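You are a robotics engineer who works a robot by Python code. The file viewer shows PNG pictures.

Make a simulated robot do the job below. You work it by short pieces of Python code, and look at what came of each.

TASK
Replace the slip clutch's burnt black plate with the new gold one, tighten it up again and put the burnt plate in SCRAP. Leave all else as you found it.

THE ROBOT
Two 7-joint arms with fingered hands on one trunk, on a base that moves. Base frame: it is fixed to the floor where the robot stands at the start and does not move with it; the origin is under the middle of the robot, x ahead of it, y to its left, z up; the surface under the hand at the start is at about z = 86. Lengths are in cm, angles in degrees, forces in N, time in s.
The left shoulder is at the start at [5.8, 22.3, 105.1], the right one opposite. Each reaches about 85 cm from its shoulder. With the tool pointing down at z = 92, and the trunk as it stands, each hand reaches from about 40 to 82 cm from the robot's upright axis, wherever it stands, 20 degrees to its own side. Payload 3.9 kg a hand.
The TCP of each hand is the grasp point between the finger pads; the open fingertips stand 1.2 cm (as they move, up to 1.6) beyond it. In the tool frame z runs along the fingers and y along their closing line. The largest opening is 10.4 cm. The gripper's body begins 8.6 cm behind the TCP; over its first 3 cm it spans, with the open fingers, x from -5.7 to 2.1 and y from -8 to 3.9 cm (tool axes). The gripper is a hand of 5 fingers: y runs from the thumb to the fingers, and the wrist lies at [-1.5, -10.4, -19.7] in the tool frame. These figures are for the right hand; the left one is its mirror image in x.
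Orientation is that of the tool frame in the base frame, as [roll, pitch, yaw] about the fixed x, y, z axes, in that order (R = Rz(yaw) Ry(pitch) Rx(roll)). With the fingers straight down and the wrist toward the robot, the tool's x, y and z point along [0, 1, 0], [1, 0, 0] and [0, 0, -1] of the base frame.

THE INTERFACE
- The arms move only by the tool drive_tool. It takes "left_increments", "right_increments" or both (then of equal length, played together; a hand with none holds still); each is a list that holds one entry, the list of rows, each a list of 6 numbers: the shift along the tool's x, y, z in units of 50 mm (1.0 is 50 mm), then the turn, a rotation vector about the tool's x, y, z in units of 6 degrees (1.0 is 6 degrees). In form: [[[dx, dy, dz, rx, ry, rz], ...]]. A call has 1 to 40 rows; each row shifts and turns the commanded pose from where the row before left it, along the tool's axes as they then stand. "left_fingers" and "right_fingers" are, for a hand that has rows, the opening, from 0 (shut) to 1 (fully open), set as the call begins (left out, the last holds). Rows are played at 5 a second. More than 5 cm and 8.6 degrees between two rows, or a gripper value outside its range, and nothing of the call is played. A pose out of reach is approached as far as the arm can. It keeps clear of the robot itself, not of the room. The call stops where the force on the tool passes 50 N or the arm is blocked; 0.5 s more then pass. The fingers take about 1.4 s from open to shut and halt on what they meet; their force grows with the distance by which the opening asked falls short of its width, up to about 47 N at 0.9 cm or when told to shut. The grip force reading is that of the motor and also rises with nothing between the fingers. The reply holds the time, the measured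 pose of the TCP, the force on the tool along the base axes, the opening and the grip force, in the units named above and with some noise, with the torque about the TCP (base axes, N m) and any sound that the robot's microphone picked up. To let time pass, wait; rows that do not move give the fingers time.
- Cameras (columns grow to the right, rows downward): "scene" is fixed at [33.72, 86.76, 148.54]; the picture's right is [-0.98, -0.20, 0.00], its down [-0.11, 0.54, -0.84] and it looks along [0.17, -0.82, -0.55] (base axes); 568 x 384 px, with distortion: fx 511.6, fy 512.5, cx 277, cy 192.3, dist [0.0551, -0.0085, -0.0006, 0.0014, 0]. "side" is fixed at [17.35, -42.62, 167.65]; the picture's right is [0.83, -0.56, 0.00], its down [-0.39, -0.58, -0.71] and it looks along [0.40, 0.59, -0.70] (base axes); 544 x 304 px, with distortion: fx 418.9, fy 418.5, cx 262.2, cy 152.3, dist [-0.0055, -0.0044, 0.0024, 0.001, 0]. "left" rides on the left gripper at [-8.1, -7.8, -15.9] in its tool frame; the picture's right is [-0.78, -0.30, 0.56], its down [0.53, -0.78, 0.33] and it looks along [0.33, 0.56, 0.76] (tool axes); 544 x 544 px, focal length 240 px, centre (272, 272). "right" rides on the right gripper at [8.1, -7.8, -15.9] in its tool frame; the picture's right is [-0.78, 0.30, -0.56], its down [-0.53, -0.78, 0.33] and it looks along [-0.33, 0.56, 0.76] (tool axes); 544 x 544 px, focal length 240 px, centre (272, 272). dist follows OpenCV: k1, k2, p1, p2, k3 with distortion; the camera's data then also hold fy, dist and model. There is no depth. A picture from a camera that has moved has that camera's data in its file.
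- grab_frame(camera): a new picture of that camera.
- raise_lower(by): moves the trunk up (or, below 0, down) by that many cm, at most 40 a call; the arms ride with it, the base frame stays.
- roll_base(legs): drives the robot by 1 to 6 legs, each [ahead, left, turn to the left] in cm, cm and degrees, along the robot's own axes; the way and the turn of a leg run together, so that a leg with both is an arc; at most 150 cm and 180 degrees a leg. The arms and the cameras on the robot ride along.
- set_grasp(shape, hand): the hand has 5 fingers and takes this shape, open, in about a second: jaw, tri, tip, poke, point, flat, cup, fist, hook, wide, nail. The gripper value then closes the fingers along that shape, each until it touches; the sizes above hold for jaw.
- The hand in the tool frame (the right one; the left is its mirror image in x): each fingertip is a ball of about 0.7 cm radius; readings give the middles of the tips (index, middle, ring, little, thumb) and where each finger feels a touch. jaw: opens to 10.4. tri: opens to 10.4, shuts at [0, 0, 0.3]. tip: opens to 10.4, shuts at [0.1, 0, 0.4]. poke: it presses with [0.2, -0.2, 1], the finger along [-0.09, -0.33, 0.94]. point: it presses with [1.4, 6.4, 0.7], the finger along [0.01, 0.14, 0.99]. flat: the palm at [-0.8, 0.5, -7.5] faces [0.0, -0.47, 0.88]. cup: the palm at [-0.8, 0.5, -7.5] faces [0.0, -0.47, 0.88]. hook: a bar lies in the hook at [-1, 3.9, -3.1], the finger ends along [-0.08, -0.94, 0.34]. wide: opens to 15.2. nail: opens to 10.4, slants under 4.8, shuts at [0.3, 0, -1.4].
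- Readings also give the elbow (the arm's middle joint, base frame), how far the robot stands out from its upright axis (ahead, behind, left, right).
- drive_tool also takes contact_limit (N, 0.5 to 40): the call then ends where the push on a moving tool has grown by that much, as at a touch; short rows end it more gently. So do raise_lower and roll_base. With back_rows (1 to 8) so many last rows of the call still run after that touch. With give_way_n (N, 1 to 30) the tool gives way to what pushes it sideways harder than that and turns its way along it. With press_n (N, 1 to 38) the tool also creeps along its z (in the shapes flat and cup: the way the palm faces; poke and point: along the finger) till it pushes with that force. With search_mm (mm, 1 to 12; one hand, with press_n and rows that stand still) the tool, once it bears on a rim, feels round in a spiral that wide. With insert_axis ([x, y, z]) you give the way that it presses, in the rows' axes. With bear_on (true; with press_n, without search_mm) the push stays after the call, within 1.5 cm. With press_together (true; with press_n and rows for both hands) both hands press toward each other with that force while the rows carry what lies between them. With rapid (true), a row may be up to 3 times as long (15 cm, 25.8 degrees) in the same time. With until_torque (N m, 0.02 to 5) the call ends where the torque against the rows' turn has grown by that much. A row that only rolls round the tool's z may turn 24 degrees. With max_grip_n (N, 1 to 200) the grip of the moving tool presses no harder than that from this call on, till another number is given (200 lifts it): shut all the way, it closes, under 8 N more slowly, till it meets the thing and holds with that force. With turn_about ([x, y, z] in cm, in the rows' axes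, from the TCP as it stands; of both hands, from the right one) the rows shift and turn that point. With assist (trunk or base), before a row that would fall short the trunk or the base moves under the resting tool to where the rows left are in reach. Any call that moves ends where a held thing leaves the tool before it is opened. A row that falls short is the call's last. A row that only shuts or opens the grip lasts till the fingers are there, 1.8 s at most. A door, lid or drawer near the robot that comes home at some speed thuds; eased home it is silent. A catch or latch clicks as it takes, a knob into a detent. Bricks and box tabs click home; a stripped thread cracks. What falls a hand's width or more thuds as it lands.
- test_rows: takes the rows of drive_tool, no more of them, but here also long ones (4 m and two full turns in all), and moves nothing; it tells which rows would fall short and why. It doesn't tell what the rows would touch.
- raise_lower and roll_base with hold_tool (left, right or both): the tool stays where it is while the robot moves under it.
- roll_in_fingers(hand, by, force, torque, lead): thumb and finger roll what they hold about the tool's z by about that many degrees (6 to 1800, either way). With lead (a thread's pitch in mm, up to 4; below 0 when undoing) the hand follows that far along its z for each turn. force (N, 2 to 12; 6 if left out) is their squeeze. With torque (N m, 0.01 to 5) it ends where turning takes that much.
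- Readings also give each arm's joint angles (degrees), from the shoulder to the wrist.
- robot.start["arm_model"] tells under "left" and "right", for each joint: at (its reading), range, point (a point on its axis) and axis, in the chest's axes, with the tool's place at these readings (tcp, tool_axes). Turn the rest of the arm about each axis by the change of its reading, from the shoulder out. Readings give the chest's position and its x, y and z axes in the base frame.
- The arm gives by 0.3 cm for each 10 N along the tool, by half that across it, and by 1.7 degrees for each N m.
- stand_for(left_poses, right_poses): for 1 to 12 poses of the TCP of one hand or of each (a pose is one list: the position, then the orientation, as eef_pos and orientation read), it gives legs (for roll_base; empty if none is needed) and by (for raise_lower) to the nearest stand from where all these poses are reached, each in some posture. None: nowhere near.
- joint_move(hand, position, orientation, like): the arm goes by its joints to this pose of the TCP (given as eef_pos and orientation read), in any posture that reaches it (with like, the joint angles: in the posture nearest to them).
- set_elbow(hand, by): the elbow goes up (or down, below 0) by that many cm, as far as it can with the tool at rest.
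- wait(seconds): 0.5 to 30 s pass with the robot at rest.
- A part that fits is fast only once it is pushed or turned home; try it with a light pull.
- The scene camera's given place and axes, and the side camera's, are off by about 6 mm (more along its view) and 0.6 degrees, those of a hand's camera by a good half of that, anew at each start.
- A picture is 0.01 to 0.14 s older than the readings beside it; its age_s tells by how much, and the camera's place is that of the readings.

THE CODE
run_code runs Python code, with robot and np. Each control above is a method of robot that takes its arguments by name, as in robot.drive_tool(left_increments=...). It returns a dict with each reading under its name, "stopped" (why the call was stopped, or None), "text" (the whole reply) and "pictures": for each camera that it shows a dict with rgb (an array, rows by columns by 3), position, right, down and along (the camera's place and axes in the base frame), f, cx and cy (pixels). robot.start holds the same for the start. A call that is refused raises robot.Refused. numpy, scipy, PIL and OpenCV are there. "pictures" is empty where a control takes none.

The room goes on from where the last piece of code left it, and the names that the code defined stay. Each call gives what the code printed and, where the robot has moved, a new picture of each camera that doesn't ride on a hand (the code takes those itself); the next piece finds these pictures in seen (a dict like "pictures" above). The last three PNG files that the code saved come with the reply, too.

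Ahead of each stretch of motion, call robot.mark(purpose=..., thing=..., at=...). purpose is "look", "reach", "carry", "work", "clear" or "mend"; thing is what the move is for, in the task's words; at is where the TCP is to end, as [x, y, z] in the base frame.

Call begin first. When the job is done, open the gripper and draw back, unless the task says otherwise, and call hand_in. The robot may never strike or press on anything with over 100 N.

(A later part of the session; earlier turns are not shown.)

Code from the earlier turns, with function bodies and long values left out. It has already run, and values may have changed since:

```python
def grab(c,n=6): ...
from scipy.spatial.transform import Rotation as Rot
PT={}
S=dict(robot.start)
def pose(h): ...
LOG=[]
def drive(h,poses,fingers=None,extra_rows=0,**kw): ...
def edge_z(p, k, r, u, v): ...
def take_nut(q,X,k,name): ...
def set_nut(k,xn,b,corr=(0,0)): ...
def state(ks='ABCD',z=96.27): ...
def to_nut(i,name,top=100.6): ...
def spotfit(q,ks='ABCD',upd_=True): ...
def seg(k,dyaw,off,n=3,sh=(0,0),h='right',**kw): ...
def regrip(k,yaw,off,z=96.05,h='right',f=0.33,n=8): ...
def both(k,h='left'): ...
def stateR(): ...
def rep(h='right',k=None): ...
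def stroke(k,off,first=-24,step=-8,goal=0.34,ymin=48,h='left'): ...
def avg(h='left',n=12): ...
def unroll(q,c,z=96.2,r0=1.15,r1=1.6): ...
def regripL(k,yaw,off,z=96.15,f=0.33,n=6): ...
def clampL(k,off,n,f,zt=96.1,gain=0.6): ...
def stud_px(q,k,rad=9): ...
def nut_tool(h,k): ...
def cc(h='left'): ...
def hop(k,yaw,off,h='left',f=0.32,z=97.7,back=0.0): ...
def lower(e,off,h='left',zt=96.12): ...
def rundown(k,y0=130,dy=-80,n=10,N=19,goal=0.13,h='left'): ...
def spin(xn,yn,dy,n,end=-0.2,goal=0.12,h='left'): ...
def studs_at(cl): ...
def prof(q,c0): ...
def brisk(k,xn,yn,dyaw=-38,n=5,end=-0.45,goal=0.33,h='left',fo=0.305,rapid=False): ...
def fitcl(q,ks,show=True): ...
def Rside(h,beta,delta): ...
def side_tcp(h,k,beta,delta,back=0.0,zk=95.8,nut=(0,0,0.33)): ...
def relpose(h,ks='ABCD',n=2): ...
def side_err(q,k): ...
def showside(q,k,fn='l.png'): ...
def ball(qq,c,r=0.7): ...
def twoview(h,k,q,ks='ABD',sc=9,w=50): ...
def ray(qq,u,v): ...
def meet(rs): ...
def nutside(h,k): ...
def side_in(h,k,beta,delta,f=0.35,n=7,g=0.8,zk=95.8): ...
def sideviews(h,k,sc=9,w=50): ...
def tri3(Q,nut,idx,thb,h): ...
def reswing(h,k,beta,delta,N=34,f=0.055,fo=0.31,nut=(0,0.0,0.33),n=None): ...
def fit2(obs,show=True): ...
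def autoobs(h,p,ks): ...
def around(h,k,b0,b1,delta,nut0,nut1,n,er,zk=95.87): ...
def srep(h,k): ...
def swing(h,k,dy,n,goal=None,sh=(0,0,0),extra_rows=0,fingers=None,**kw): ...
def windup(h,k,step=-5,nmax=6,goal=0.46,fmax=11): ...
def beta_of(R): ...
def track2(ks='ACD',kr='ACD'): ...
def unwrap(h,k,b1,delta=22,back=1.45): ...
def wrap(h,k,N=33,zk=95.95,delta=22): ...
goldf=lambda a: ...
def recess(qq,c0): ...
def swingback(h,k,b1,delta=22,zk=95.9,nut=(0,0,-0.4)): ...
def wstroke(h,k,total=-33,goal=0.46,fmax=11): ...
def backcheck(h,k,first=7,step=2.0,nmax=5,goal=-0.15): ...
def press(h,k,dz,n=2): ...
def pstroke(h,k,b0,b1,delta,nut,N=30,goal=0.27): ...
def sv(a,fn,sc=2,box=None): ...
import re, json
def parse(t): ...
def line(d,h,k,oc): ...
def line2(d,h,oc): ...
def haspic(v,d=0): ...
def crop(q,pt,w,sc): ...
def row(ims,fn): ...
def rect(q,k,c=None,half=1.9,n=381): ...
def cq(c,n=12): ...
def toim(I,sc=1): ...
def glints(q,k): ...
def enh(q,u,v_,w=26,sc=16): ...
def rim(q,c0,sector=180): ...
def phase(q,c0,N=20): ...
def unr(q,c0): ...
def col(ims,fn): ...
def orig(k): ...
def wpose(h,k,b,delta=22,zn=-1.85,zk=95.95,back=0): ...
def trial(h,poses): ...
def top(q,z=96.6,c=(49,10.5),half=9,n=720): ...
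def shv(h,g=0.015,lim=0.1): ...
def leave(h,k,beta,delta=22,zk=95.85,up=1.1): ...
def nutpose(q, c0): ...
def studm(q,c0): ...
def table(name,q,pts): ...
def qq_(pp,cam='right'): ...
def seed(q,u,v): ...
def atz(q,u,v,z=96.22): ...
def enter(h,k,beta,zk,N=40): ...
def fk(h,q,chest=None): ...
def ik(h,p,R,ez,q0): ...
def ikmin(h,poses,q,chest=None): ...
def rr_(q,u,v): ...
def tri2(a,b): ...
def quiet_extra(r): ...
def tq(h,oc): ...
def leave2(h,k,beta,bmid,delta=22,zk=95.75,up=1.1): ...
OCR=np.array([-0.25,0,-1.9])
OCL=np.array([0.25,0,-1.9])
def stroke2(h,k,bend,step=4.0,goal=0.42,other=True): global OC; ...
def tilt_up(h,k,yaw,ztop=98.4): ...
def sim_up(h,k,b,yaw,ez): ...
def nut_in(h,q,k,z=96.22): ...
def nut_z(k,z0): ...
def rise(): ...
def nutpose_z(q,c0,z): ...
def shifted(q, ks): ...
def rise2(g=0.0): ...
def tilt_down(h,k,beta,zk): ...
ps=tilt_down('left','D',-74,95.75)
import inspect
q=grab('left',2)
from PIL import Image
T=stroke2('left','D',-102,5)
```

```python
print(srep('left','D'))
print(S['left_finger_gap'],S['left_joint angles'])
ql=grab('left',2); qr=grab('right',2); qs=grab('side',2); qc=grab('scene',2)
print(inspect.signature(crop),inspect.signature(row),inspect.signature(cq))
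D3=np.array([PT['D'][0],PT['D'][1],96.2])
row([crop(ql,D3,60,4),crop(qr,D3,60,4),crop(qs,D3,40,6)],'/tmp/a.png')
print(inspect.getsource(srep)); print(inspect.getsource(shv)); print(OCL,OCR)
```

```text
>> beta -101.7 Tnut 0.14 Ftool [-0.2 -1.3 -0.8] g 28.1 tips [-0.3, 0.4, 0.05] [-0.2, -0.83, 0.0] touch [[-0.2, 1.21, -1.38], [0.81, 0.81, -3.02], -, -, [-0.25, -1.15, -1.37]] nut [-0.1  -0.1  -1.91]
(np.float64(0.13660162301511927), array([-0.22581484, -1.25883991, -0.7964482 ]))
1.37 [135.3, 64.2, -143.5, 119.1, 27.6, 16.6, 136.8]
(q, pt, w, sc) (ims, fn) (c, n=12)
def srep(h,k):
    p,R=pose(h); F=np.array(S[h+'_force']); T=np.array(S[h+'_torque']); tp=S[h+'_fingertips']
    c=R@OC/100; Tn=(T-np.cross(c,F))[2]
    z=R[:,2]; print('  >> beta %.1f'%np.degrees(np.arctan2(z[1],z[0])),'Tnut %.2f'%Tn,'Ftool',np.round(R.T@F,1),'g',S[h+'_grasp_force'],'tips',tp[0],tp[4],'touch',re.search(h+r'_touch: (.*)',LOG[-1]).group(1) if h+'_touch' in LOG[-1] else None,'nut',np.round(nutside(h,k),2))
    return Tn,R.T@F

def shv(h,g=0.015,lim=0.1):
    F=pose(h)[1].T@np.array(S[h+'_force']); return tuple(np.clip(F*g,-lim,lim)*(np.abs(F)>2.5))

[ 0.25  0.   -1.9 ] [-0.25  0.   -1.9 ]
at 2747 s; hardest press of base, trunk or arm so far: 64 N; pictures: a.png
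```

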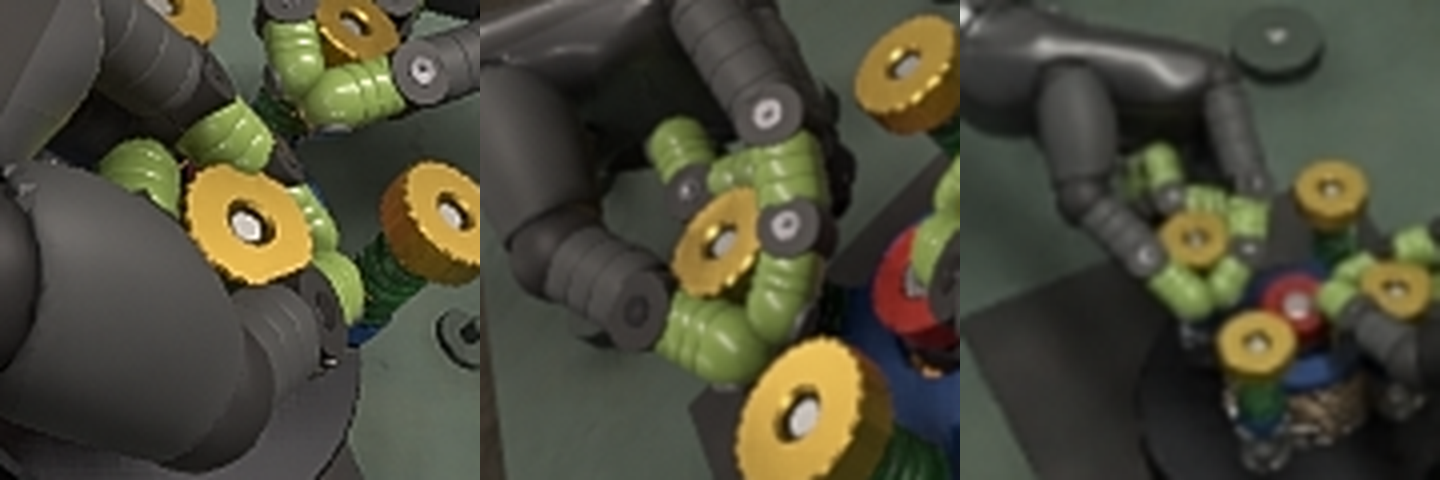

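```python
print(len(LOG))
def g(t,key):
    m=re.search(key+r': (.*)',t); return m.group(1) if m else None
out=[]
for i,t in enumerate(LOG):
    try:
        gf=float(g(t,'left_grasp_force')); ori=eval(g(t,'left_orientation'))
    except Exception as e: continue
    if gf>20 and 60<ori[1]<75:
        pos=np.array(eval(g(t,'left_eef_pos'))); F=np.array(eval(g(t,'left_force'))); T=np.array(eval(g(t,'left_torque')))
        R=Rot.from_euler('xyz',ori,degrees=True).as_matrix()
        Tn=(T-np.cross(R@OCL/100,F))[2]
        out.append((i,g(t,'clock'),np.round(pos,1).tolist(),round(beta_of(R),1),round(Tn,2),gf,g(t,'left_finger_gap'),np.round(R.T@F,1).tolist(),g(t,'left_touch')))
for o in out[-130:]: 
    if o[2][0]<48.5: print(*o)
```

```text
95.3] -96.5 0.21 32.4 1.34 [0.6, -1.6, -1.9] [[-0.21, 1.22, -1.45], [0.73, 0.64, -3.12], -, -, [-0.1, -1.23, -1.4]]
488 2434.3 [45.7, 11.6, 95.4] -100.0 0.41 33.1 1.31 [0.3, -2.6, -2.5] [[-0.16, 1.18, -1.37], [0.69, 0.77, -2.99], -, -, [-0.18, -1.15, -1.32]]
489 2435.5 [46.0, 11.6, 95.4] -94.2 0.05 33.1 1.31 [-0.5, 0.7, -2.3] [[-0.25, 1.23, -1.49], [0.76, 0.37, -3.2], -, -, [-0.2, -1.16, -1.45]]
490 2436.6 [45.8, 11.5, 95.3] -91.4 -0.09 32.8 1.28 [-0.0, 2.6, -1.3] [[-0.33, 1.24, -1.56], [0.75, 0.3, -3.31], -, -, [-0.11, -1.12, -1.39]]
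491 2437.6 [46.0, 11.5, 95.4] -89.0 -0.04 33.3 1.27 [-1.5, 1.8, -4.8] [[-0.25, 1.24, -1.5], [0.73, 0.35, -3.24], -, -, [-0.14, -1.11, -1.46]]
492 2438.5 [46.1, 11.7, 95.4] -86.7 -0.06 32.7 1.16 [-0.8, 3.2, -1.9] [[-0.21, 1.31, -1.49], [0.69, 0.28, -3.38], -, -, [-0.12, -1.1, -1.41]]
493 2439.8 [45.6, 11.7, 95.4] -100.4 0.29 32.8 1.17 [0.1, -1.4, 2.2] [[-0.33, 1.2, -1.35], [0.84, 0.97, -3.0], -, -, [-0.21, -1.1, -1.42]]
494 2440.5 [45.6, 11.7, 95.4] -102.4 0.33 32.7 1.16 [-0.6, 0.9, 2.0] [[-0.33, 1.21, -1.47], [0.81, 0.83, -3.13], -, -, [-0.21, -1.12, -1.32]]
495 2441.6 [45.6, 11.7, 95.4] -99.6 0.21 25.1 1.17 [0.7, -4.5, -3.4] [[-0.36, 1.22, -1.44], [0.85, 0.87, -3.06], -, -, [-0.19, -1.06, -1.36]]
496 2442.4 [45.6, 11.6, 95.7] -99.3 0.34 45.5 1.01 [-4.3, -2.1, -0.0] [[-0.36, 0.59, -0.83], [0.81, 0.88, -2.99], -, -, [-0.1, -1.05, -1.39]]
497 2443.2 [45.7, 11.6, 95.7] -101.1 0.31 45.3 1.03 [-2.5, -3.7, -2.5] [[-0.26, 1.11, -1.28], [0.82, 0.83, -3.13], -, -, [-0.1, -1.15, -1.4]]
498 2443.8 [45.6, 11.7, 95.6] -103.0 0.32 45.1 1.03 [-2.0, 1.5, -0.5] [[-0.33, 1.24, -1.27], [0.85, 0.87, -3.11], -, -, [-0.17, -1.03, -1.44]]
499 2444.5 [45.6, 11.6, 95.6] -105.2 0.29 45.1 1.03 [-2.3, 3.7, -1.0] [[-0.19, 1.28, -1.47], [0.82, 0.78, -3.1], -, -, [-0.15, -1.1, -1.29]]
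500 2445.2 [45.5, 11.7, 95.6] -102.0 0.18 45.2 1.03 [-3.8, 3.9, -0.9] [[-0.25, 1.22, -1.36], [0.78, 0.82, -3.11], -, -, [-0.2, -1.21, -1.33]]
503 2449.1 [46.4, 11.7, 95.5] -77.1 -0.04 40.2 1.28 [0.2, 4.9, -0.3] [[-0.25, 1.46, -1.36], [0.67, 0.83, -2.98], -, -, [-0.23, -0.93, -1.18]]
504 2449.8 [46.2, 11.7, 95.3] -81.8 0.0 40.2 1.28 [0.5, 2.9, -3.2] [[-0.19, 1.4, -1.47], [0.69, 0.59, -3.18], -, -, [-0.22, -0.99, -1.07]]
505 2450.3 [46.1, 11.6, 95.4] -86.8 0.0 40.2 1.28 [1.8, 3.5, -1.1] [[-0.29, 1.0, -0.92], [0.74, 0.5, -3.17], -, -, [-0.18, -0.91, -1.12]]
506 2451.2 [46.0, 11.7, 95.3] -91.9 0.11 40.2 1.25 [0.7, 1.1, 2.3] [[-0.2, 0.96, -1.01], [0.68, 0.43, -3.26], -, -, [-0.31, -0.98, -1.3]]
507 2452.2 [45.7, 11.6, 95.4] -96.4 0.39 40.2 1.2 [-0.4, 1.9, 3.8] [[-0.13, 1.29, -1.44], [0.68, 0.53, -3.22], -, -, [-0.35, -1.16, -1.49]]
508 2452.7 [45.7, 11.7, 95.3] -98.3 0.52 40.4 1.25 [-0.7, 1.3, 3.3] [[-0.22, 1.32, -1.44], [0.87, 1.01, -3.0], -, -, [-0.29, -1.13, -1.44]]
509 2453.6 [45.8, 11.7, 95.2] -94.3 0.08 39.8 1.22 [-1.6, -0.5, 2.8] [[-0.16, 1.38, -1.6], [0.67, 0.36, -3.33], -, -, [-0.22, -1.0, -1.42]]
510 2454.5 [45.8, 11.7, 95.2] -94.3 0.09 40.0 1.24 [-0.5, -2.3, 1.5] [[-0.24, 1.28, -1.62], [0.69, 0.41, -3.26], -, -, [-0.14, -1.04, -1.39]]
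511 2455.2 [45.8, 11.7, 95.2] -94.3 0.04 40.0 1.24 [-1.4, -3.6, 1.5] [[-0.17, 1.28, -1.68], [0.7, 0.4, -3.31], -, -, [-0.2, -1.15, -1.38]]
512 2459.2 [45.9, 11.6, 95.2] -94.4 0.11 39.9 1.27 [-0.6, -3.6, 1.9] [[-0.24, 1.29, -1.52], [0.71, 0.32, -3.31], -, -, [-0.24, -1.07, -1.53]]
560 2513.0 [45.6, 11.8, 95.2] -99.9 -0.08 40.6 1.3 [1.1, 4.4, -1.5] [[-0.23, 1.3, -1.28], [0.73, 0.45, -3.18], -, -, [-0.03, -1.15, -1.38]]
561 2513.8 [45.6, 11.8, 95.2] -99.9 -0.02 39.5 1.3 [0.8, 4.4, -0.9] [[-0.17, 1.25, -1.3], [0.69, 0.56, -3.23], -, -, [-0.11, -1.23, -1.39]]
562 2514.5 [45.6, 11.8, 95.2] -99.9 -0.05 40.4 1.31 [0.2, 4.8, -0.3] [[-0.19, 1.42, -1.31], [0.73, 0.48, -3.16], -, -, [-0.22, -1.19, -1.43]]
563 2515.1 [45.7, 11.8, 95.2] -99.8 -0.02 40.2 1.3 [1.3, 3.1, -1.0] [[-0.18, 1.16, -1.29], [0.68, 0.51, -3.26], -, -, [-0.19, -1.25, -1.43]]
564 2515.9 [45.6, 11.8, 95.2] -99.8 -0.08 40.0 1.3 [0.9, 4.7, -0.8] [[-0.15, 1.16, -1.35], [0.68, 0.52, -3.2], -, -, [-0.2, -1.18, -1.37]]
565 2516.4 [45.7, 11.8, 95.2] -93.8 -0.06 40.1 1.31 [1.2, 0.9, -1.0] [[-0.23, 1.21, -1.26], [0.74, 0.41, -3.21], -, -, [-0.29, -1.18, -1.34]]
566 2517.1 [46.0, 11.7, 95.2] -87.8 -0.03 39.5 1.28 [0.4, 2.9, -0.5] [[-0.22, 1.16, -1.32], [0.67, 0.4, -3.25], -, -, [-0.15, -1.12, -1.37]]
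567 2517.6 [46.2, 11.8, 95.2] -81.6 -0.04 40.5 1.28 [-0.5, 0.9, 0.3] [[-0.2, 1.16, -1.31], [0.73, 0.44, -3.22], -, -, [-0.27, -1.23, -1.45]]
568 2518.4 [46.3, 11.8, 95.4] -75.6 -0.05 39.9 1.27 [0.5, 2.2, -1.3] [[-0.22, 1.23, -1.31], [0.66, 0.43, -3.15], -, -, [-0.24, -1.24, -1.4]]
569 2519.0 [46.6, 12.0, 95.2] -70.8 -0.02 40.4 1.27 [-0.3, 1.5, -0.0] [[-0.18, 1.24, -1.27], [0.69, 0.38, -3.24], -, -, [-0.31, -1.15, -1.36]]
570 2519.6 [46.6, 12.0, 95.2] -70.8 -0.05 40.3 1.27 [1.1, 2.3, -1.4] [[-0.13, 1.26, -1.25], [0.69, 0.3, -3.18], -, -, [-0.19, -1.23, -1.4]]
571 2520.2 [46.3, 11.8, 95.3] -78.0 0.07 39.5 1.27 [0.8, -0.0, -2.1] [[-0.14, 1.23, -1.31], [0.69, 0.64, -3.12], -, -, [-0.21, -1.3, -1.38]]
572 2521.0 [46.0, 11.7, 95.2] -85.3 0.09 40.1 1.18 [1.7, 0.3, -3.1] [[-0.23, 1.24, -1.29], [0.74, 0.73, -3.08], -, -, [-0.13, -1.17, -1.39]]
573 2521.6 [45.7, 11.6, 95.3] -93.1 0.07 39.4 1.18 [0.5, 1.2, -1.7] [[-0.26, 1.18, -1.28], [0.7, 0.78, -3.19], -, -, [-0.23, -1.18, -1.44]]
574 2522.4 [45.5, 11.9, 95.3] -100.6 0.1 40.0 1.18 [0.7, 1.4, -0.1] [[-0.27, 1.15, -1.29], [0.7, 0.65, -3.1], -, -, [-0.19, -1.21, -1.36]]
575 2522.8 [45.5, 11.9, 95.3] -101.5 0.06 39.6 1.18 [1.5, 0.2, -3.0] [[-0.24, 1.18, -1.31], [0.7, 0.68, -3.1], -, -, [-0.2, -1.15, -1.42]]
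578 2526.9 [46.5, 11.9, 95.2] -70.4 0.0 40.0 1.35 [-0.7, 4.9, -0.9] [[-0.2, 1.3, -1.37], [0.77, 0.79, -2.98], -, -, [-0.19, -1.13, -1.31]]
579 2527.7 [46.5, 11.9, 95.2] -75.3 0.04 40.3 1.35 [-0.0, 3.2, -3.0] [[-0.15, 1.41, -1.43], [0.65, 0.7, -3.07], -, -, [-0.21, -1.08, -1.24]]
580 2528.3 [46.2, 12.0, 95.3] -80.3 0.06 40.4 1.35 [-1.5, 3.4, -0.3] [[-0.23, 1.37, -1.39], [0.76, 0.65, -3.09], -, -, [-0.21, -1.13, -1.21]]
581 2529.0 [46.1, 11.9, 95.2] -85.1 0.12 39.6 1.36 [-0.2, 1.6, -1.8] [[-0.15, 1.44, -1.62], [0.71, 0.62, -3.07], -, -, [-0.25, -0.99, -1.22]]
582 2529.5 [45.9, 11.9, 95.2] -90.2 0.05 39.9 1.36 [1.1, 2.5, -3.1] [[-0.21, 1.04, -0.88], [0.73, 0.46, -3.23], -, -, [-0.27, -0.97, -1.18]]
583 2530.2 [45.6, 11.8, 95.2] -95.2 0.24 40.4 1.34 [0.6, 3.5, 0.7] [[-0.19, 1.07, -1.06], [0.76, 0.44, -3.27], -, -, [-0.29, -1.05, -1.29]]
584 2531.1 [45.8, 11.9, 95.1] -97.7 0.39 39.7 1.32 [0.1, -1.1, 0.5] [[-0.31, 1.22, -1.54], [0.65, 0.64, -3.21], -, -, [-0.27, -0.96, -1.36]]
585 2531.7 [45.7, 11.9, 95.1] -100.5 0.6 40.0 1.33 [0.1, -2.5, -0.5] [[-0.18, 1.14, -1.38], [0.77, 0.85, -2.98], -, -, [-0.27, -1.07, -1.48]]
586 2532.6 [45.8, 11.8, 95.3] -93.9 0.01 40.0 1.23 [-0.3, -1.5, -0.9] [[-0.37, 1.32, -1.68], [0.72, 0.38, -3.33], -, -, [-0.27, -1.17, -1.37]]
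608 2742.3 [46.7, 12.1, 95.1] -74.1 -0.16 39.9 1.52 [-0.2, 2.4, 1.9] [[-0.3, 0.96, -0.93], [0.64, 0.26, -3.28], -, -, [-0.22, -1.15, -1.38]]
609 2742.9 [46.5, 12.0, 95.2] -77.2 0.06 40.2 1.47 [-0.1, 4.1, 2.2] [[-0.24, 0.78, -0.92], [0.67, 0.27, -3.36], -, -, [-0.25, -1.1, -1.4]]
610 2743.6 [46.2, 12.0, 95.1] -82.2 0.12 39.8 1.47 [-1.1, 0.5, 2.4] [[-0.14, 1.31, -1.35], [0.74, 0.55, -3.28], -, -, [-0.27, -1.12, -1.4]]
611 2744.3 [46.2, 12.0, 95.1] -87.0 0.17 40.1 1.46 [0.7, -1.2, 0.9] [[-0.2, 1.37, -1.24], [0.69, 0.63, -3.11], -, -, [-0.2, -1.18, -1.41]]
612 2744.8 [46.1, 12.0, 95.1] -89.8 0.13 40.1 1.45 [0.7, -1.3, 1.2] [[-0.17, 1.3, -1.3], [0.73, 0.61, -3.11], -, -, [-0.2, -1.2, -1.4]]
613 2745.3 [45.9, 12.1, 95.2] -94.6 0.14 40.8 1.45 [0.1, -0.6, 1.7] [[-0.21, 1.34, -1.32], [0.69, 0.62, -3.11], -, -, [-0.23, -1.11, -1.42]]
614 2746.4 [45.8, 12.1, 95.0] -100.0 0.07 27.5 1.36 [0.2, -1.6, -0.7] [[-0.28, 1.3, -1.34], [0.69, 0.66, -3.15], -, -, [-0.31, -1.16, -1.42]]
615 2747.5 [45.8, 12.1, 95.0] -101.7 0.14 28.1 1.37 [-0.2, -1.3, -0.8] [[-0.2, 1.21, -1.38], [0.81, 0.81, -3.02], -, -, [-0.25, -1.15, -1.37]]
at 2747 s; hardest press of base, trunk or arm so far: 64 N; pictures: none, as the robot has not moved
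```

```python
OC=OCL
robot.mark(purpose='work', thing='clutch nut', at=[45.7,11.9,95.2])
unwrap('left','D',-70)
print(wrap('left','D',N=40,zk=95.8))
T=stroke2('left','D',-104,5)
print(T)
```

```text
left t 2749.5 pos [46.36, 13.33, 95.95] ori [179.7, 68.0, 109.8] F [0.7, -0.1, -0.4] T [-0.01, 0.01, 0.01] gap 3.42 grip 0.0 stopped None
    err [0.15 0.04 0.22]
    tips [-0.1, 2.28, 0.37] [0.04, -2.43, 0.28] touch [] []
    nut before [ 0.36 -0.14 -0.5 ]
left t 2750.8 pos [46.51, 12.35, 95.34] ori [179.6, 68.0, 109.5] F [1.4, 1.5, -0.2] T [-0.04, 0.03, -0.05] gap 1.82 grip 10.1 stopped None
    err [0.01 0.08 0.12]
left t 2751.8 pos [46.7, 12.18, 95.24] ori [179.3, 67.9, 109.3] F [3.2, 0.4, -0.8] T [0.09, -0.07, -0.03] gap 1.52 grip 40.6 stopped None
    err [0.16 0.04 0.08]
  >> beta -69.9 Tnut 0.03 Ftool [0.5 3.1 1. ] g 40.6 tips [-0.22, 0.52, -0.05] [-0.34, -0.71, -0.02] touch [[-0.08, 0.91, -0.83], [0.68, 0.71, -3.11], -, -, [-0.25, -1.06, -1.41]] nut [ 0.16 -0.07 -1.88]
(np.float64(0.02829741873736008), array([0.48534312, 3.14075786, 0.96957832]))
  D b -75.0 T 0.15 F [-2.5  1.1  0.2] g 40 elbow 107 J5 14 | other T 0.09  
  D b -79.5 T 0.13 F [-0.2 -1.4  1.2] g 40 elbow 107 J5 18 | other T 0.03  
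  D b -85.2 T 0.16 F [-1.   0.   3.4] g 40 elbow 108 J5 25 | other T 0.04  
  D b -87.7 T 0.11 F [-0.1 -0.6  0.3] g 29 elbow 109 J5 29 | other T 0.02  
  D b -92.7 T 0.16 F [0.3 0.7 0.8] g 28 elbow 111 J5 32 | other T 0.01  
  D b -95.7 T 0.20 F [0.7 3.2 0.4] g 40 elbow 112 J5 31 | other T 0.04  
  D b -98.7 T 0.15 F [ 0.2  2.9 -1.4] g 40 elbow 113 J5 30 | other T 0.05  
  D b -101.7 T 0.14 F [ 0.7 -3.  -1.5] g 34 elbow 113 J5 26 | other T 0.06  
  D b -104.0 T 0.14 F [-0.7 -1.1  0.2] g 40 elbow 113 J5 23 | other T 0.01  
0.1392868011753738
at 2759 s; hardest press of base, trunk or arm so far: 64 N; pictures: scene, side
```

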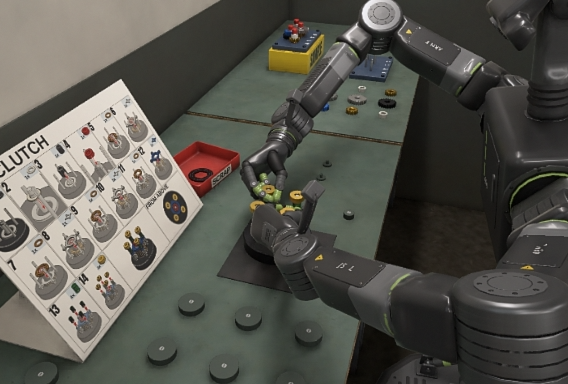

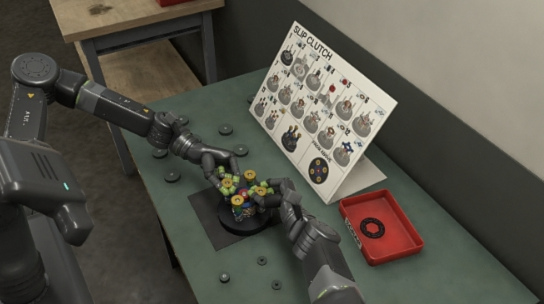

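```python
OC=OCL
unwrap('left','D',-70)
ql=cq('left',8)
track2('ACD','ACD')
ims=table('now',ql,{k:PT[k] for k in 'DCA'})
row(ims,'/tmp/a.png')
print(glints(ql,'D'))
```

```text
left t 2761.2 pos [46.19, 13.55, 95.82] ori [179.7, 68.0, 109.4] F [1.3, -1.2, 0.3] T [0.01, 0.0, -0.03] gap 3.22 grip 0.1 stopped None
    err [-0.01  0.19  0.14]
    tips [-0.04, 2.37, 0.41] [-0.03, -2.41, 0.27] touch [] []
clutch [48.49 10.61 37.44] cam [-0.14 -0.02 -0.03  0.02 -0.06 -0.01  0.08  0.04 -0.07 -0.01  0.03 -0.01] cost 2.8
    moved [ 0.68 -2.85 -1.77]
now D c [46.1  13.56] r 1.37 k 1.07 cen -0.120 far 0.150 near -0.383 lat 0.02 area 0.268  d(far) 0.149  d(len) 0.230
now C c [45.4   7.95] r 1.39 k 1.33 cen -0.185 far 0.068 near -0.428 lat -0.01 area 0.252  d(far) 0.182  d(len) 0.213
now A c [51.73 12.83] r 1.38 k 1.47 cen -0.162 far 0.075 near -0.380 lat -0.01 area 0.225  d(far) 0.160  d(len) 0.221
(array([46.14871138, 13.62756701, 96.22      ]), [(np.float64(118.1), 161), (np.float64(130.1), 174), (np.float64(149.0), 162), (np.float64(153.6), 163), (np.float64(160.4), 158), (np.float64(167.6), 167), (np.float64(176.5), 165), (np.float64(184.9), 173)])
at 2761 s; hardest press of base, trunk or arm so far: 64 N; pictures: scene, side, a.png
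```

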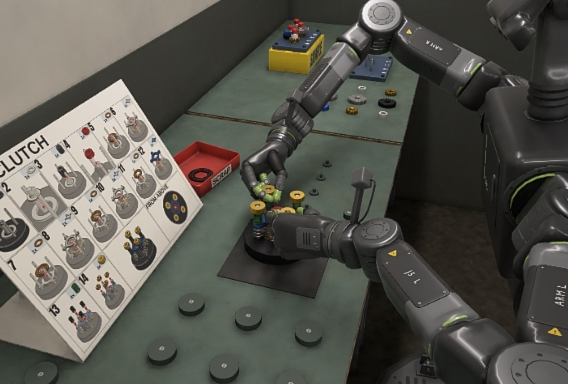

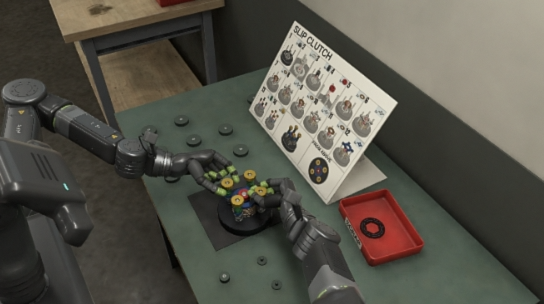

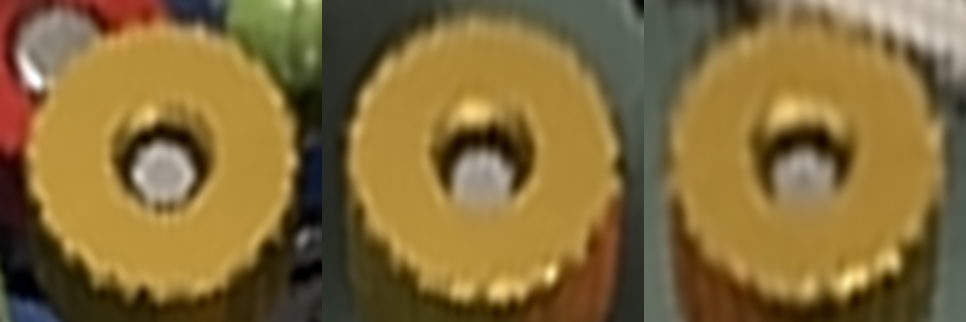

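```python
OC=OCL
print(wrap('left','D',N=40,zk=95.8))
T=stroke2('left','D',-104,6)
print(T)
```

```text
nut before [ 0.12 -0.04 -0.24]
left t 2762.5 pos [46.68, 12.33, 95.19] ori [180.0, 68.0, 109.6] F [-1.6, 3.6, 1.0] T [-0.01, 0.0, -0.01] gap 1.66 grip 9.5 stopped None
    err [ 0.05  0.21 -0.07]
left t 2763.4 pos [46.71, 12.22, 95.19] ori [179.5, 67.7, 109.0] F [1.8, 3.7, 0.4] T [0.04, -0.08, -0.22] gap 1.33 grip 40.1 stopped None
    err [ 0.03  0.23 -0.02]
  >> beta -70.5 Tnut -0.17 Ftool [ 0.7  2.9 -2.8] g 40.1 tips [-0.34, 0.36, 0.09] [-0.19, -0.91, 0.06] touch [[-0.18, 0.84, -0.8], [0.75, 0.55, -3.15], -, -, [-0.13, -1.08, -1.09]] nut [ 0.08 -0.09 -1.8 ]
(np.float64(-0.1656678561516148), array([ 0.73504273,  2.93126379, -2.82088723]))
  D b -73.5 T -0.08 F [ 1.  -0.8 -1.5] g 40 elbow 107 J5 12 | other T 0.02  
  D b -79.2 T 0.04 F [5.8 2.  1.5] g 40 elbow 107 J5 16 | other T 0.04  
  D b -85.1 T 0.14 F [2.8 2.3 4.4] g 40 elbow 108 J5 24 | other T 0.02  
  D b -91.0 T 0.19 F [0.2 4.  1.5] g 40 elbow 110 J5 30 | other T 0.01  
  D b -93.8 T 0.20 F [0.6 3.9 1.5] g 40 elbow 111 J5 30 | other T -0.00  
  D b -97.1 T 0.19 F [-0.7  1.1  0.7] g 40 elbow 112 J5 29 | other T 0.04  
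  D b -99.9 T 0.19 F [-0.9  0.   1.5] g 36 elbow 113 J5 28 | other T 0.04  
  D b -102.9 T 0.26 F [-0.6 -0.1  2.2] g 38 elbow 114 J5 27 | other T 0.02  
  D b -103.8 T 0.21 F [-0.1 -0.5  1.2] g 28 elbow 113 J5 23 | other T 0.04  
0.21003657675728088
at 2771 s; hardest press of base, trunk or arm so far: 64 N; pictures: scene, side
```

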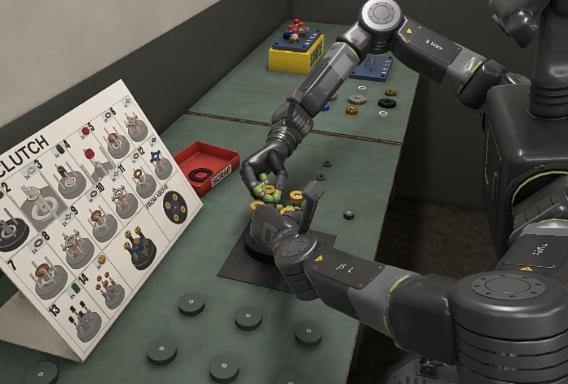

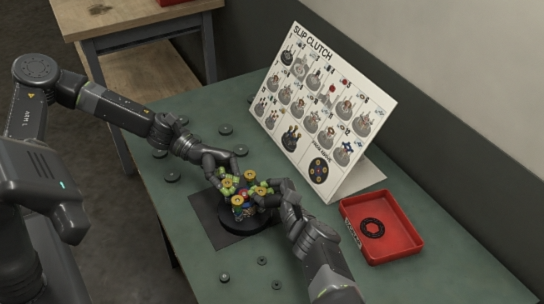

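```python
OC=OCL
for i in range(2):
    unwrap('left','D',-69,back=1.3)
    wrap('left','D',N=40,zk=95.8)
    T=stroke2('left','D',-104,7,goal=0.42)
    if T>0.36 or S['stopped']: break
print(T)
```

```text
left t 2772.9 pos [46.48, 13.22, 95.65] ori [179.4, 68.0, 110.2] F [0.3, -0.5, 0.4] T [-0.03, 0.03, 0.04] gap 3.08 grip 0.2 stopped None
    err [0.03 0.07 0.11]
    tips [-0.04, 2.32, 0.34] [0.07, -2.32, 0.31] touch [] []
    nut before [ 0.11 -0.19 -0.68]
left t 2774.1 pos [46.67, 12.43, 95.44] ori [179.6, 68.1, 110.5] F [0.4, 1.7, 0.0] T [0.0, 0.0, -0.02] gap 1.56 grip 10.1 stopped None
    err [0.04 0.23 0.16]
left t 2775.0 pos [46.78, 12.04, 95.36] ori [179.3, 67.8, 109.8] F [4.2, 0.7, 0.2] T [0.12, -0.02, -0.23] gap 1.36 grip 40.0 stopped None
    err [ 0.1  -0.03  0.13]
  >> beta -69.4 Tnut -0.15 Ftool [-0.5  4.2  0.7] g 40.0 tips [-0.29, 0.31, -0.04] [-0.29, -0.87, 0.09] touch [[-0.19, 0.95, -0.94], [0.76, 0.19, -3.41], -, -, [-0.13, -1.14, -1.5]] nut [ 0.3  -0.06 -1.91]
  D b -72.1 T -0.05 F [-1.1  3.2  0.5] g 40 elbow 107 J5 12 | other T 0.03  
  D b -79.2 T 0.23 F [-0.4  0.3  1.3] g 40 elbow 107 J5 16 | other T 0.02  
  D b -81.7 T 0.18 F [-0.3  0.2  2. ] g 40 elbow 107 J5 20 | other T 0.02  
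  D b -85.0 T 0.20 F [ 0.2 -1.7  0.5] g 28 elbow 108 J5 24 | other T 0.01  
  D b -87.3 T 0.28 F [-1.2 -3.8 -0. ] g 40 elbow 109 J5 27 | other T 0.03  
  D b -90.8 T 0.25 F [-0.8  0.2  3.1] g 40 elbow 110 J5 30 | other T 0.03  
  D b -93.6 T 0.23 F [-0.5 -2.  -0.4] g 38 elbow 112 J5 30 | other T 0.02  
  D b -96.6 T 0.27 F [-2.3 -0.9  2.2] g 40 elbow 112 J5 30 | other T 0.00  
  D b -99.7 T 0.29 F [-0.  -0.8  1.1] g 40 elbow 113 J5 29 | other T 0.02  
  D b -102.7 T 0.26 F [-0.8  0.3  0.8] g 40 elbow 114 J5 24 | other T 0.05  
  D b -103.9 T 0.25 F [ 0.2 -1.3  2.1] g 40 elbow 113 J5 23 | other T 0.00  
left t 2785.0 pos [46.28, 13.14, 95.94] ori [-179.8, 67.8, 111.1] F [-0.5, -0.5, 0.5] T [0.0, 0.01, -0.01] gap 3.1 grip 0.0 stopped None
    err [-0.03 -0.04  0.25]
    tips [0.08, 2.33, 0.42] [-0.02, -2.34, 0.28] touch [] []
    nut before [ 0.39  0.03 -0.58]
left t 2786.5 pos [46.71, 12.22, 95.21] ori [-179.9, 67.9, 111.0] F [-0.8, 0.1, 0.8] T [0.0, 0.04, -0.02] gap 1.62 grip 7.5 stopped None
    err [ 0.04 -0.05  0.01]
left t 2787.4 pos [46.69, 12.22, 95.35] ori [179.5, 67.7, 110.5] F [1.5, -1.5, 2.7] T [0.19, 0.02, 0.01] gap 1.42 grip 40.0 stopped None
    err [-0.03  0.08  0.21]
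  >> beta -69.0 Tnut 0.03 Ftool [-3.2  0.9  0.8] g 40.0 tips [-0.34, 0.48, -0.04] [-0.24, -0.92, 0.14] touch [[-0.22, 1.39, -1.34], [0.68, 0.86, -2.97], -, -, [-0.12, -1.07, -1.33]] nut [ 0.22 -0.03 -1.73]
  D b -76.0 T 0.10 F [-1.1  0.2 -1.3] g 40 elbow 107 J5 14 | other T -0.03  
  D b -83.0 T 0.08 F [-0.6 -1.   1. ] g 28 elbow 107 J5 23 | other T 0.02  
  D b -90.1 T 0.17 F [-1.6  1.7  3.8] g 40 elbow 109 J5 33 | other T 0.02  
  D b -92.6 T 0.30 F [-1.5  2.1  1.5] g 40 elbow 111 J5 34 | other T 0.03  
  D b -95.9 T 0.23 F [ 0.9 -2.1 -0.1] g 29 elbow 112 J5 33 | other T 0.03  
  D b -98.6 T 0.29 F [ 0.5 -4.2 -1. ] g 41 elbow 113 J5 32 | other T 0.05  
  D b -101.3 T 0.30 F [ 1.8 -3.6 -2. ] g 40 elbow 114 J5 29 | other T 0.04  
  D b -103.7 T 0.33 F [ 3.6 -0.  -1.4] g 40 elbow 114 J5 27 | other T 0.02  
0.3294602849368306
at 2794 s; hardest press of base, trunk or arm so far: 64 N; pictures: scene, side
```

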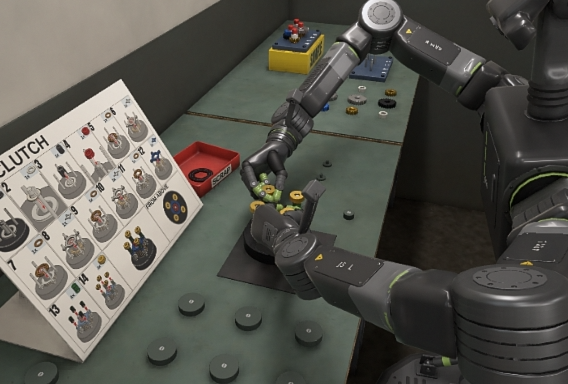

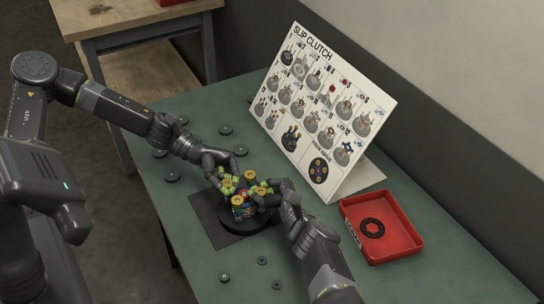

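```python
OC=OCL
unwrap('left','D',-69,back=1.3)
wrap('left','D',N=40,zk=95.75)
T=stroke2('left','D',-105,7,goal=0.46)
print(T)
```

```text
left t 2797.3 pos [46.14, 13.11, 95.9] ori [-179.4, 67.9, 111.2] F [0.0, 0.5, 0.0] T [-0.01, -0.03, -0.03] gap 3.13 grip 0.0 stopped None
    err [-0.01 -0.1   0.24]
    tips [-0.02, 2.26, 0.37] [-0.01, -2.37, 0.4] touch [] []
    nut before [ 0.34  0.16 -0.57]
left t 2798.5 pos [46.86, 12.64, 95.23] ori [-179.6, 67.9, 111.2] F [0.8, 6.1, 2.6] T [-0.03, 0.0, -0.12] gap 1.58 grip 10.1 stopped None
    err [0.2  0.34 0.08]
left t 2799.4 pos [47.02, 12.38, 95.25] ori [180.0, 67.7, 110.5] F [1.4, 5.7, 1.8] T [0.13, -0.03, -0.28] gap 1.39 grip 40.2 stopped None
    err [0.31 0.21 0.15]
  >> beta -69.5 Tnut -0.22 Ftool [ 0.2  3.3 -5.2] g 40.2 tips [-0.32, 0.21, -0.11] [-0.27, -0.91, 0.09] touch [[-0.23, 0.89, -1.02], [0.69, 0.31, -3.28], -, -, [-0.12, -1.31, -1.4]] nut [ 0.12 -0.41 -1.74]
  D b -72.0 T -0.12 F [-0.5  3.5 -5. ] g 40 elbow 107 J5 12 | other T -0.00  
  D b -79.0 T 0.18 F [ 0.  -1.  -0.3] g 28 elbow 107 J5 17 | other T -0.01  
  D b -81.6 T 0.32 F [1.4 1.1 1. ] g 30 elbow 107 J5 21 | other T -0.02  
  D b -84.7 T 0.27 F [ 2.4 -0.6  4.2] g 40 elbow 108 J5 25 | other T 0.00  
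  D b -87.6 T 0.36 F [4.  0.6 1.4] g 40 elbow 108 J5 29 | other T 0.00  
  D b -90.5 T 0.36 F [1.1 4.  1.7] g 39 elbow 110 J5 31 | other T -0.01  
  D b -93.2 T 0.39 F [-0.4  3.1  0.6] g 40 elbow 111 J5 32 | other T 0.02  
  D b -96.5 T 0.43 F [ 0.8 -2.1 -1.1] g 40 elbow 112 J5 31 | other T -0.02  
  D b -99.1 T 0.38 F [ 2.3 -1.5 -2.4] g 40 elbow 113 J5 30 | other T 0.00  
  D b -102.2 T 0.12 F [ 3.3 -3.1 -2.9] g 40 elbow 114 J5 29 | other T -0.01  
  D b -104.7 T 0.21 F [ 0.5 -1.6 -1.2] g 40 elbow 114 J5 27 | other T -0.02  
0.21091348533668422
at 2807 s; hardest press of base, trunk or arm so far: 64 N; pictures: scene, side
```

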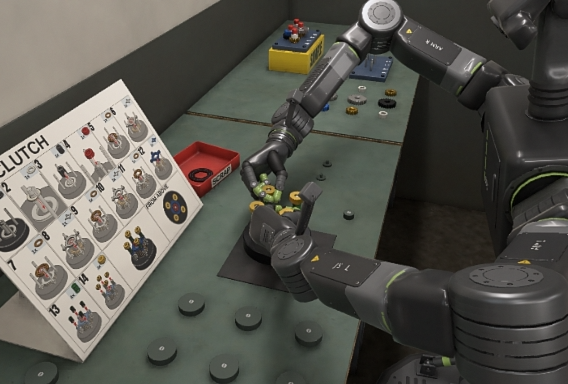

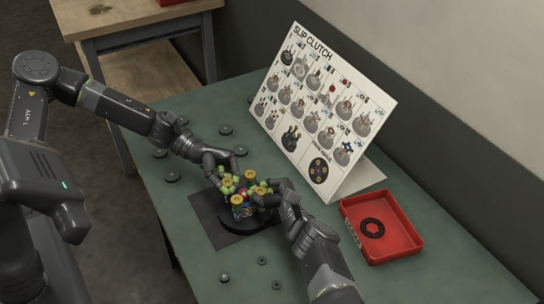

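```python
for t in LOG[-4:]:
    print('\n'.join(l for l in t.split('\n') if not l.startswith(('right_','chest','stands','robot x','trunk','left_elbow','left_shape')))); print('----')
print([i for i,t in enumerate(LOG) if re.search('sound|crack|click|thud',t)])
for i,t in enumerate(LOG):
    for l in t.split('\n'):
        if re.search('sound|crack|click|thud',l): print(i,l)
print(srep('left','D'))
```

```text
clock: 2806.0
left_eef_pos: [46.1, 12.15, 95.1]
left_orientation: [-179.7, 67.9, 83.8]
left_force: [-1.9, 1.5, -0.3]
left_torque: [-0.05, -0.13, 0.47]
left_finger_gap: 1.32
left_grasp_force: 40.2
left_fingertips: [[-0.35, 0.2, 0.05], [0.91, -0.25, -6.18], [2.46, -0.39, -6.64], [3.71, -0.49, -7.18], [-0.36, -0.92, 0.02]]
left_touch: [[-0.16, 1.33, -1.57], [0.66, 0.47, -3.24], -, -, [-0.24, -1.47, -2.04]]
left_joint angles: [138.2, 66.7, -143.1, 123.4, 31.0, 8.7, 135.6]
left joints allow a turn about the tool's z of: [360.0, 0.0]
hardest press of base, trunk or arm so far: 64 N
stops so far: 1
----
clock: 2806.4
left_eef_pos: [46.1, 12.22, 95.14]
left_orientation: [179.8, 68.3, 80.7]
left_force: [-1.0, 3.3, -1.2]
left_torque: [-0.19, -0.07, 0.41]
left_finger_gap: 1.33
left_grasp_force: 39.7
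left_fingertips: [[-0.29, 0.3, -0.04], [0.97, -0.15, -6.27], [2.46, -0.39, -6.64], [3.71, -0.49, -7.18], [-0.39, -0.8, 0.0]]
left_touch: [[-0.27, 1.4, -1.69], [0.67, 0.42, -3.17], -, -, [-0.33, -1.42, -2.02]]
left_joint angles: [139.3, 65.1, -145.1, 121.6, 30.2, 13.0, 136.3]
left joints allow a turn about the tool's z of: [360.0, 0.0]
hardest press of base, trunk or arm so far: 64 N
stops so far: 1
----
clock: 2807.0
left_eef_pos: [45.85, 12.33, 95.16]
left_orientation: [-179.8, 68.3, 78.0]
left_force: [-2.2, 4.5, -2.0]
left_torque: [-0.23, 0.0, 0.18]
left_finger_gap: 1.33
left_grasp_force: 40.4
left_fingertips: [[-0.29, 0.3, -0.04], [0.97, -0.15, -6.27], [2.46, -0.39, -6.64], [3.71, -0.49, -7.18], [-0.32, -0.75, 0.0]]
left_touch: [[-0.31, 1.41, -1.63], [0.69, 0.5, -3.24], -, -, [-0.35, -1.31, -1.92]]
left_joint angles: [140.3, 63.1, -147.2, 119.2, 29.0, 18.0, 137.5]
left joints allow a turn about the tool's z of: [360.0, 0.0]
hardest press of base, trunk or arm so far: 64 N
stops so far: 1
----
clock: 2807.4
left_eef_pos: [45.78, 12.25, 95.11]
left_orientation: [-179.2, 68.4, 76.2]
left_force: [-1.2, 1.6, 0.0]
left_torque: [-0.17, -0.04, 0.24]
left_finger_gap: 1.29
left_grasp_force: 39.5
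left_fingertips: [[-0.29, 0.3, -0.04], [0.97, -0.15, -6.27], [2.46, -0.39, -6.64], [3.71, -0.49, -7.18], [-0.32, -0.75, 0.0]]
left_touch: [[-0.26, 1.38, -1.71], [0.75, 0.39, -3.35], -, -, [-0.27, -1.01, -1.16]]
left_joint angles: [140.0, 62.1, -147.4, 117.5, 26.6, 21.2, 139.6]
left joints allow a turn about the tool's z of: [360.0, 0.0]
hardest press of base, trunk or arm so far: 64 N
stops so far: 1
----
[]
  >> beta -104.7 Tnut 0.21 Ftool [ 0.5 -1.6 -1.2] g 39.5 tips [-0.29, 0.3, -0.04] [-0.32, -0.75, 0.0] touch [[-0.26, 1.38, -1.71], [0.75, 0.39, -3.35], -, -, [-0.27, -1.01, -1.16]] nut [-0.07 -0.12 -1.7 ]
(np.float64(0.21091348533668422), array([ 0.46662537, -1.56331915, -1.15684657]))
at 2807 s; hardest press of base, trunk or arm so far: 64 N; pictures: none, as the robot has not moved
```

```python
OC=OCL
T=stroke2('left','D',-90,4,goal=0.22)
print(srep('left','D'))
```

```text
D b -102.0 T 0.07 F [ 3.6  0.8 -1.3] g 40 elbow 113 J5 23 | other T 0.03  
  D b -98.4 T -0.00 F [ 0.8 -0.1 -2.2] g 40 elbow 113 J5 25 | other T 0.02  
  D b -94.3 T -0.03 F [ 0.7 -0.8 -1.2] g 40 elbow 112 J5 26 | other T 0.02  
  D b -90.6 T -0.03 F [-0.1 -0.  -0.9] g 30 elbow 110 J5 27 | other T -0.01  
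  >> beta -90.6 Tnut -0.03 Ftool [-0.1 -0.  -0.9] g 30.5 tips [-0.37, 0.47, 0.08] [-0.19, -0.79, -0.01] touch [[-0.3, 1.27, -1.34], [0.84, 0.81, -3.05], -, -, [-0.11, -1.11, -1.25]] nut [ 0.02 -0.07 -1.64]
(np.float64(-0.030135646264379715), array([-0.07431137, -0.0085753 , -0.8912936 ]))
at 2810 s; hardest press of base, trunk or arm so far: 64 N; pictures: scene, side
```

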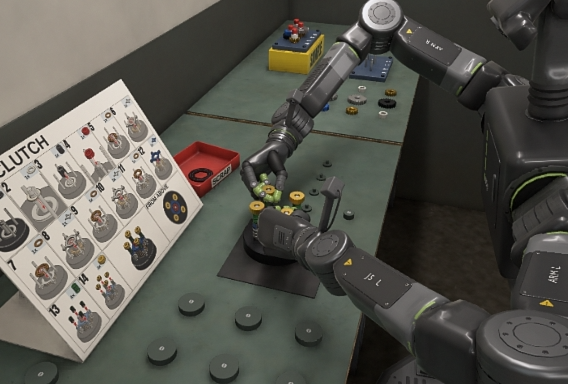

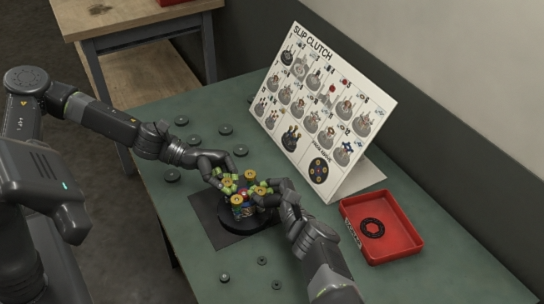

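```python
def hist(h):
    out=[]
    oc=OCL if h=='left' else OCR
    for i,t in enumerate(LOG):
        try:
            gf=float(g(t,h+'_grasp_force')); ori=eval(g(t,h+'_orientation'))
        except Exception as e: continue
        R=Rot.from_euler('xyz',ori,degrees=True).as_matrix()
        if gf>15 and R[2,2]>-0.75:
            pos=np.array(eval(g(t,h+'_eef_pos'))); F=np.array(eval(g(t,h+'_force'))); T=np.array(eval(g(t,h+'_torque')))
            Tn=(T-np.cross(R@oc/100,F))[2]; c=pos+R@oc
            k='ABCD'[[(1,1),(1,0),(0,0),(0,1)].index((int(c[0]>48.3),int(c[1]>11.3+(1.5 if float(g(t,'clock'))<900 else 0))))]
            out.append((i,float(g(t,'clock')),k,beta_of(R),Tn,gf,c))
    return out
H={h:hist(h) for h in ('left','right')}
print(g(LOG[0],'clock'),len(LOG))
for h in H:
    print('=====',h); last=None; s=''; pb=None
    for i,t,k,b,Tn,gf,c in H[h]:
        if last is None or i!=last+1:
            print(s); s='%s i%d t%.0f (%.1f,%.1f): '%(k,i,t,c[0],c[1]); pb=None
        if pb is None or abs(b-pb)>0.8: s+='%.0f:%.2f '%(b,Tn); pb=b
        last=i
    print(s)
```

```text
4.0 683
===== left

A i352 t2286 (51.8,15.7): -107:-0.09 -119:0.10 -128:0.26 -133:0.26 -139:0.25 -127:-0.24 -124:-0.40 
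D i427 t2377 (45.4,15.6): -75:-0.04 -82:0.04 -89:0.04 -96:0.07 
D i432 t2383 (45.3,15.7): -73:0.10 -85:0.11 -97:0.18 
D i436 t2389 (45.2,15.3): -73:0.00 -85:0.11 -96:0.31 
D i440 t2395 (45.2,15.3): -73:0.02 -85:0.19 -89:0.17 -96:0.31 -87:-0.02 -84:-0.02 -81:0.01 -78:-0.04 -75:-0.11 -81:0.11 -87:0.11 -92:0.16 -96:0.28 -97:0.00 -88:-0.07 -83:-0.06 -78:-0.05 -91:0.08 
D i481 t2428 (45.9,13.5): -73:-0.05 -77:0.00 -81:0.06 -85:0.08 -89:0.15 -93:0.07 -97:0.21 -100:0.41 -94:0.05 -91:-0.09 -89:-0.04 -87:-0.06 -100:0.29 -102:0.33 -100:0.21 -101:0.31 -103:0.32 -105:0.29 -102:0.18 
D i503 t2449 (46.0,13.5): -77:-0.04 -82:0.00 -87:0.00 -92:0.11 -96:0.39 -98:0.52 -94:0.08 
A i519 t2470 (51.7,13.4): -121:0.01 -124:0.04 -129:0.10 -132:0.06 -136:0.17 -139:0.24 -142:0.23 -145:0.25 -148:0.29 -152:0.28 -155:0.23 -159:0.29 -163:0.30 -166:0.30 -163:-0.02 -160:-0.04 -157:-0.19 -155:-0.24 -167:0.33 -163:0.02 
D i560 t2513 (46.0,13.7): -100:-0.08 -94:-0.06 -88:-0.03 -82:-0.04 -76:-0.05 -71:-0.02 -78:0.07 -85:0.09 -93:0.07 -101:0.10 -102:0.06 
D i578 t2527 (45.9,13.7): -70:0.00 -75:0.04 -80:0.06 -85:0.12 -90:0.05 -95:0.24 -98:0.39 -100:0.60 -94:0.01 
D i608 t2742 (46.2,13.9): -74:-0.16 -77:0.06 -82:0.12 -87:0.17 -90:0.13 -95:0.14 -100:0.07 -102:0.14 
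D i618 t2752 (46.1,13.9): -70:0.03 -75:0.15 -79:0.13 -85:0.16 -88:0.11 -93:0.16 -96:0.20 -99:0.15 -102:0.14 -104:0.14 
D i630 t2763 (46.1,14.0): -70:-0.17 -73:-0.08 -79:0.04 -85:0.14 -91:0.19 -94:0.20 -97:0.19 -100:0.19 -103:0.26 -104:0.21 
D i642 t2775 (46.1,13.8): -69:-0.15 -72:-0.05 -79:0.23 -82:0.18 -85:0.20 -87:0.28 -91:0.25 -94:0.23 -97:0.27 -100:0.29 -103:0.26 -104:0.25 
D i656 t2787 (46.0,13.9): -69:0.03 -76:0.10 -83:0.08 -90:0.17 -93:0.30 -96:0.23 -99:0.29 -101:0.30 -104:0.33 
D i667 t2799 (46.4,14.1): -70:-0.22 -72:-0.12 -79:0.18 -82:0.32 -85:0.27 -88:0.36 -90:0.36 -93:0.39 -97:0.43 -99:0.38 -102:0.12 -105:0.21 -102:0.07 -98:-0.00 -94:-0.03 -91:-0.03 
===== right

B i365 t2306 (51.9,5.9): 121:0.07 109:0.05 104:0.05 97:0.13 91:0.07 
B i371 t2314 (52.1,6.0): 125:0.06 111:0.22 106:0.31 100:0.14 95:0.20 90:0.03 
B i379 t2325 (51.5,7.0): 112:0.02 117:0.02 122:0.06 127:0.03 112:0.03 108:0.02 106:0.07 
B i391 t2340 (51.2,7.5): 124:-0.01 119:0.04 114:0.06 109:0.00 104:0.05 99:-0.01 94:0.02 
B i400 t2349 (51.3,7.4): 126:0.02 120:0.05 115:-0.00 110:0.02 104:0.02 98:0.04 93:0.00 
B i410 t2360 (51.3,7.6): 127:0.05 117:0.46 123:0.15 125:0.02 127:-0.05 129:-0.06 131:-0.03 133:-0.03 121:0.27 125:-0.04 127:-0.01 129:-0.05 131:-0.02 133:-0.01 127:0.01 124:0.10 121:0.21 118:0.35 116:0.51 113:0.67 122:0.04 123:-0.02 125:-0.05 127:-0.04 129:-0.06 119:0.34 124:0.03 127:-0.03 131:-0.08 119:0.31 116:0.49 120:0.05 
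C i516 t2466 (45.3,8.2): 81:0.15 84:-0.01 86:-0.02 89:-0.05 
C i542 t2490 (45.4,8.0): 88:0.19 86:0.28 84:0.23 81:0.23 79:0.25 82:0.16 
B i557 t2509 (50.9,7.4): 129:0.02 125:0.07 121:0.28 118:0.40 115:0.48 119:0.19
at 2810 s; hardest press of base, trunk or arm so far: 64 N; pictures: none, as the robot has not moved
```

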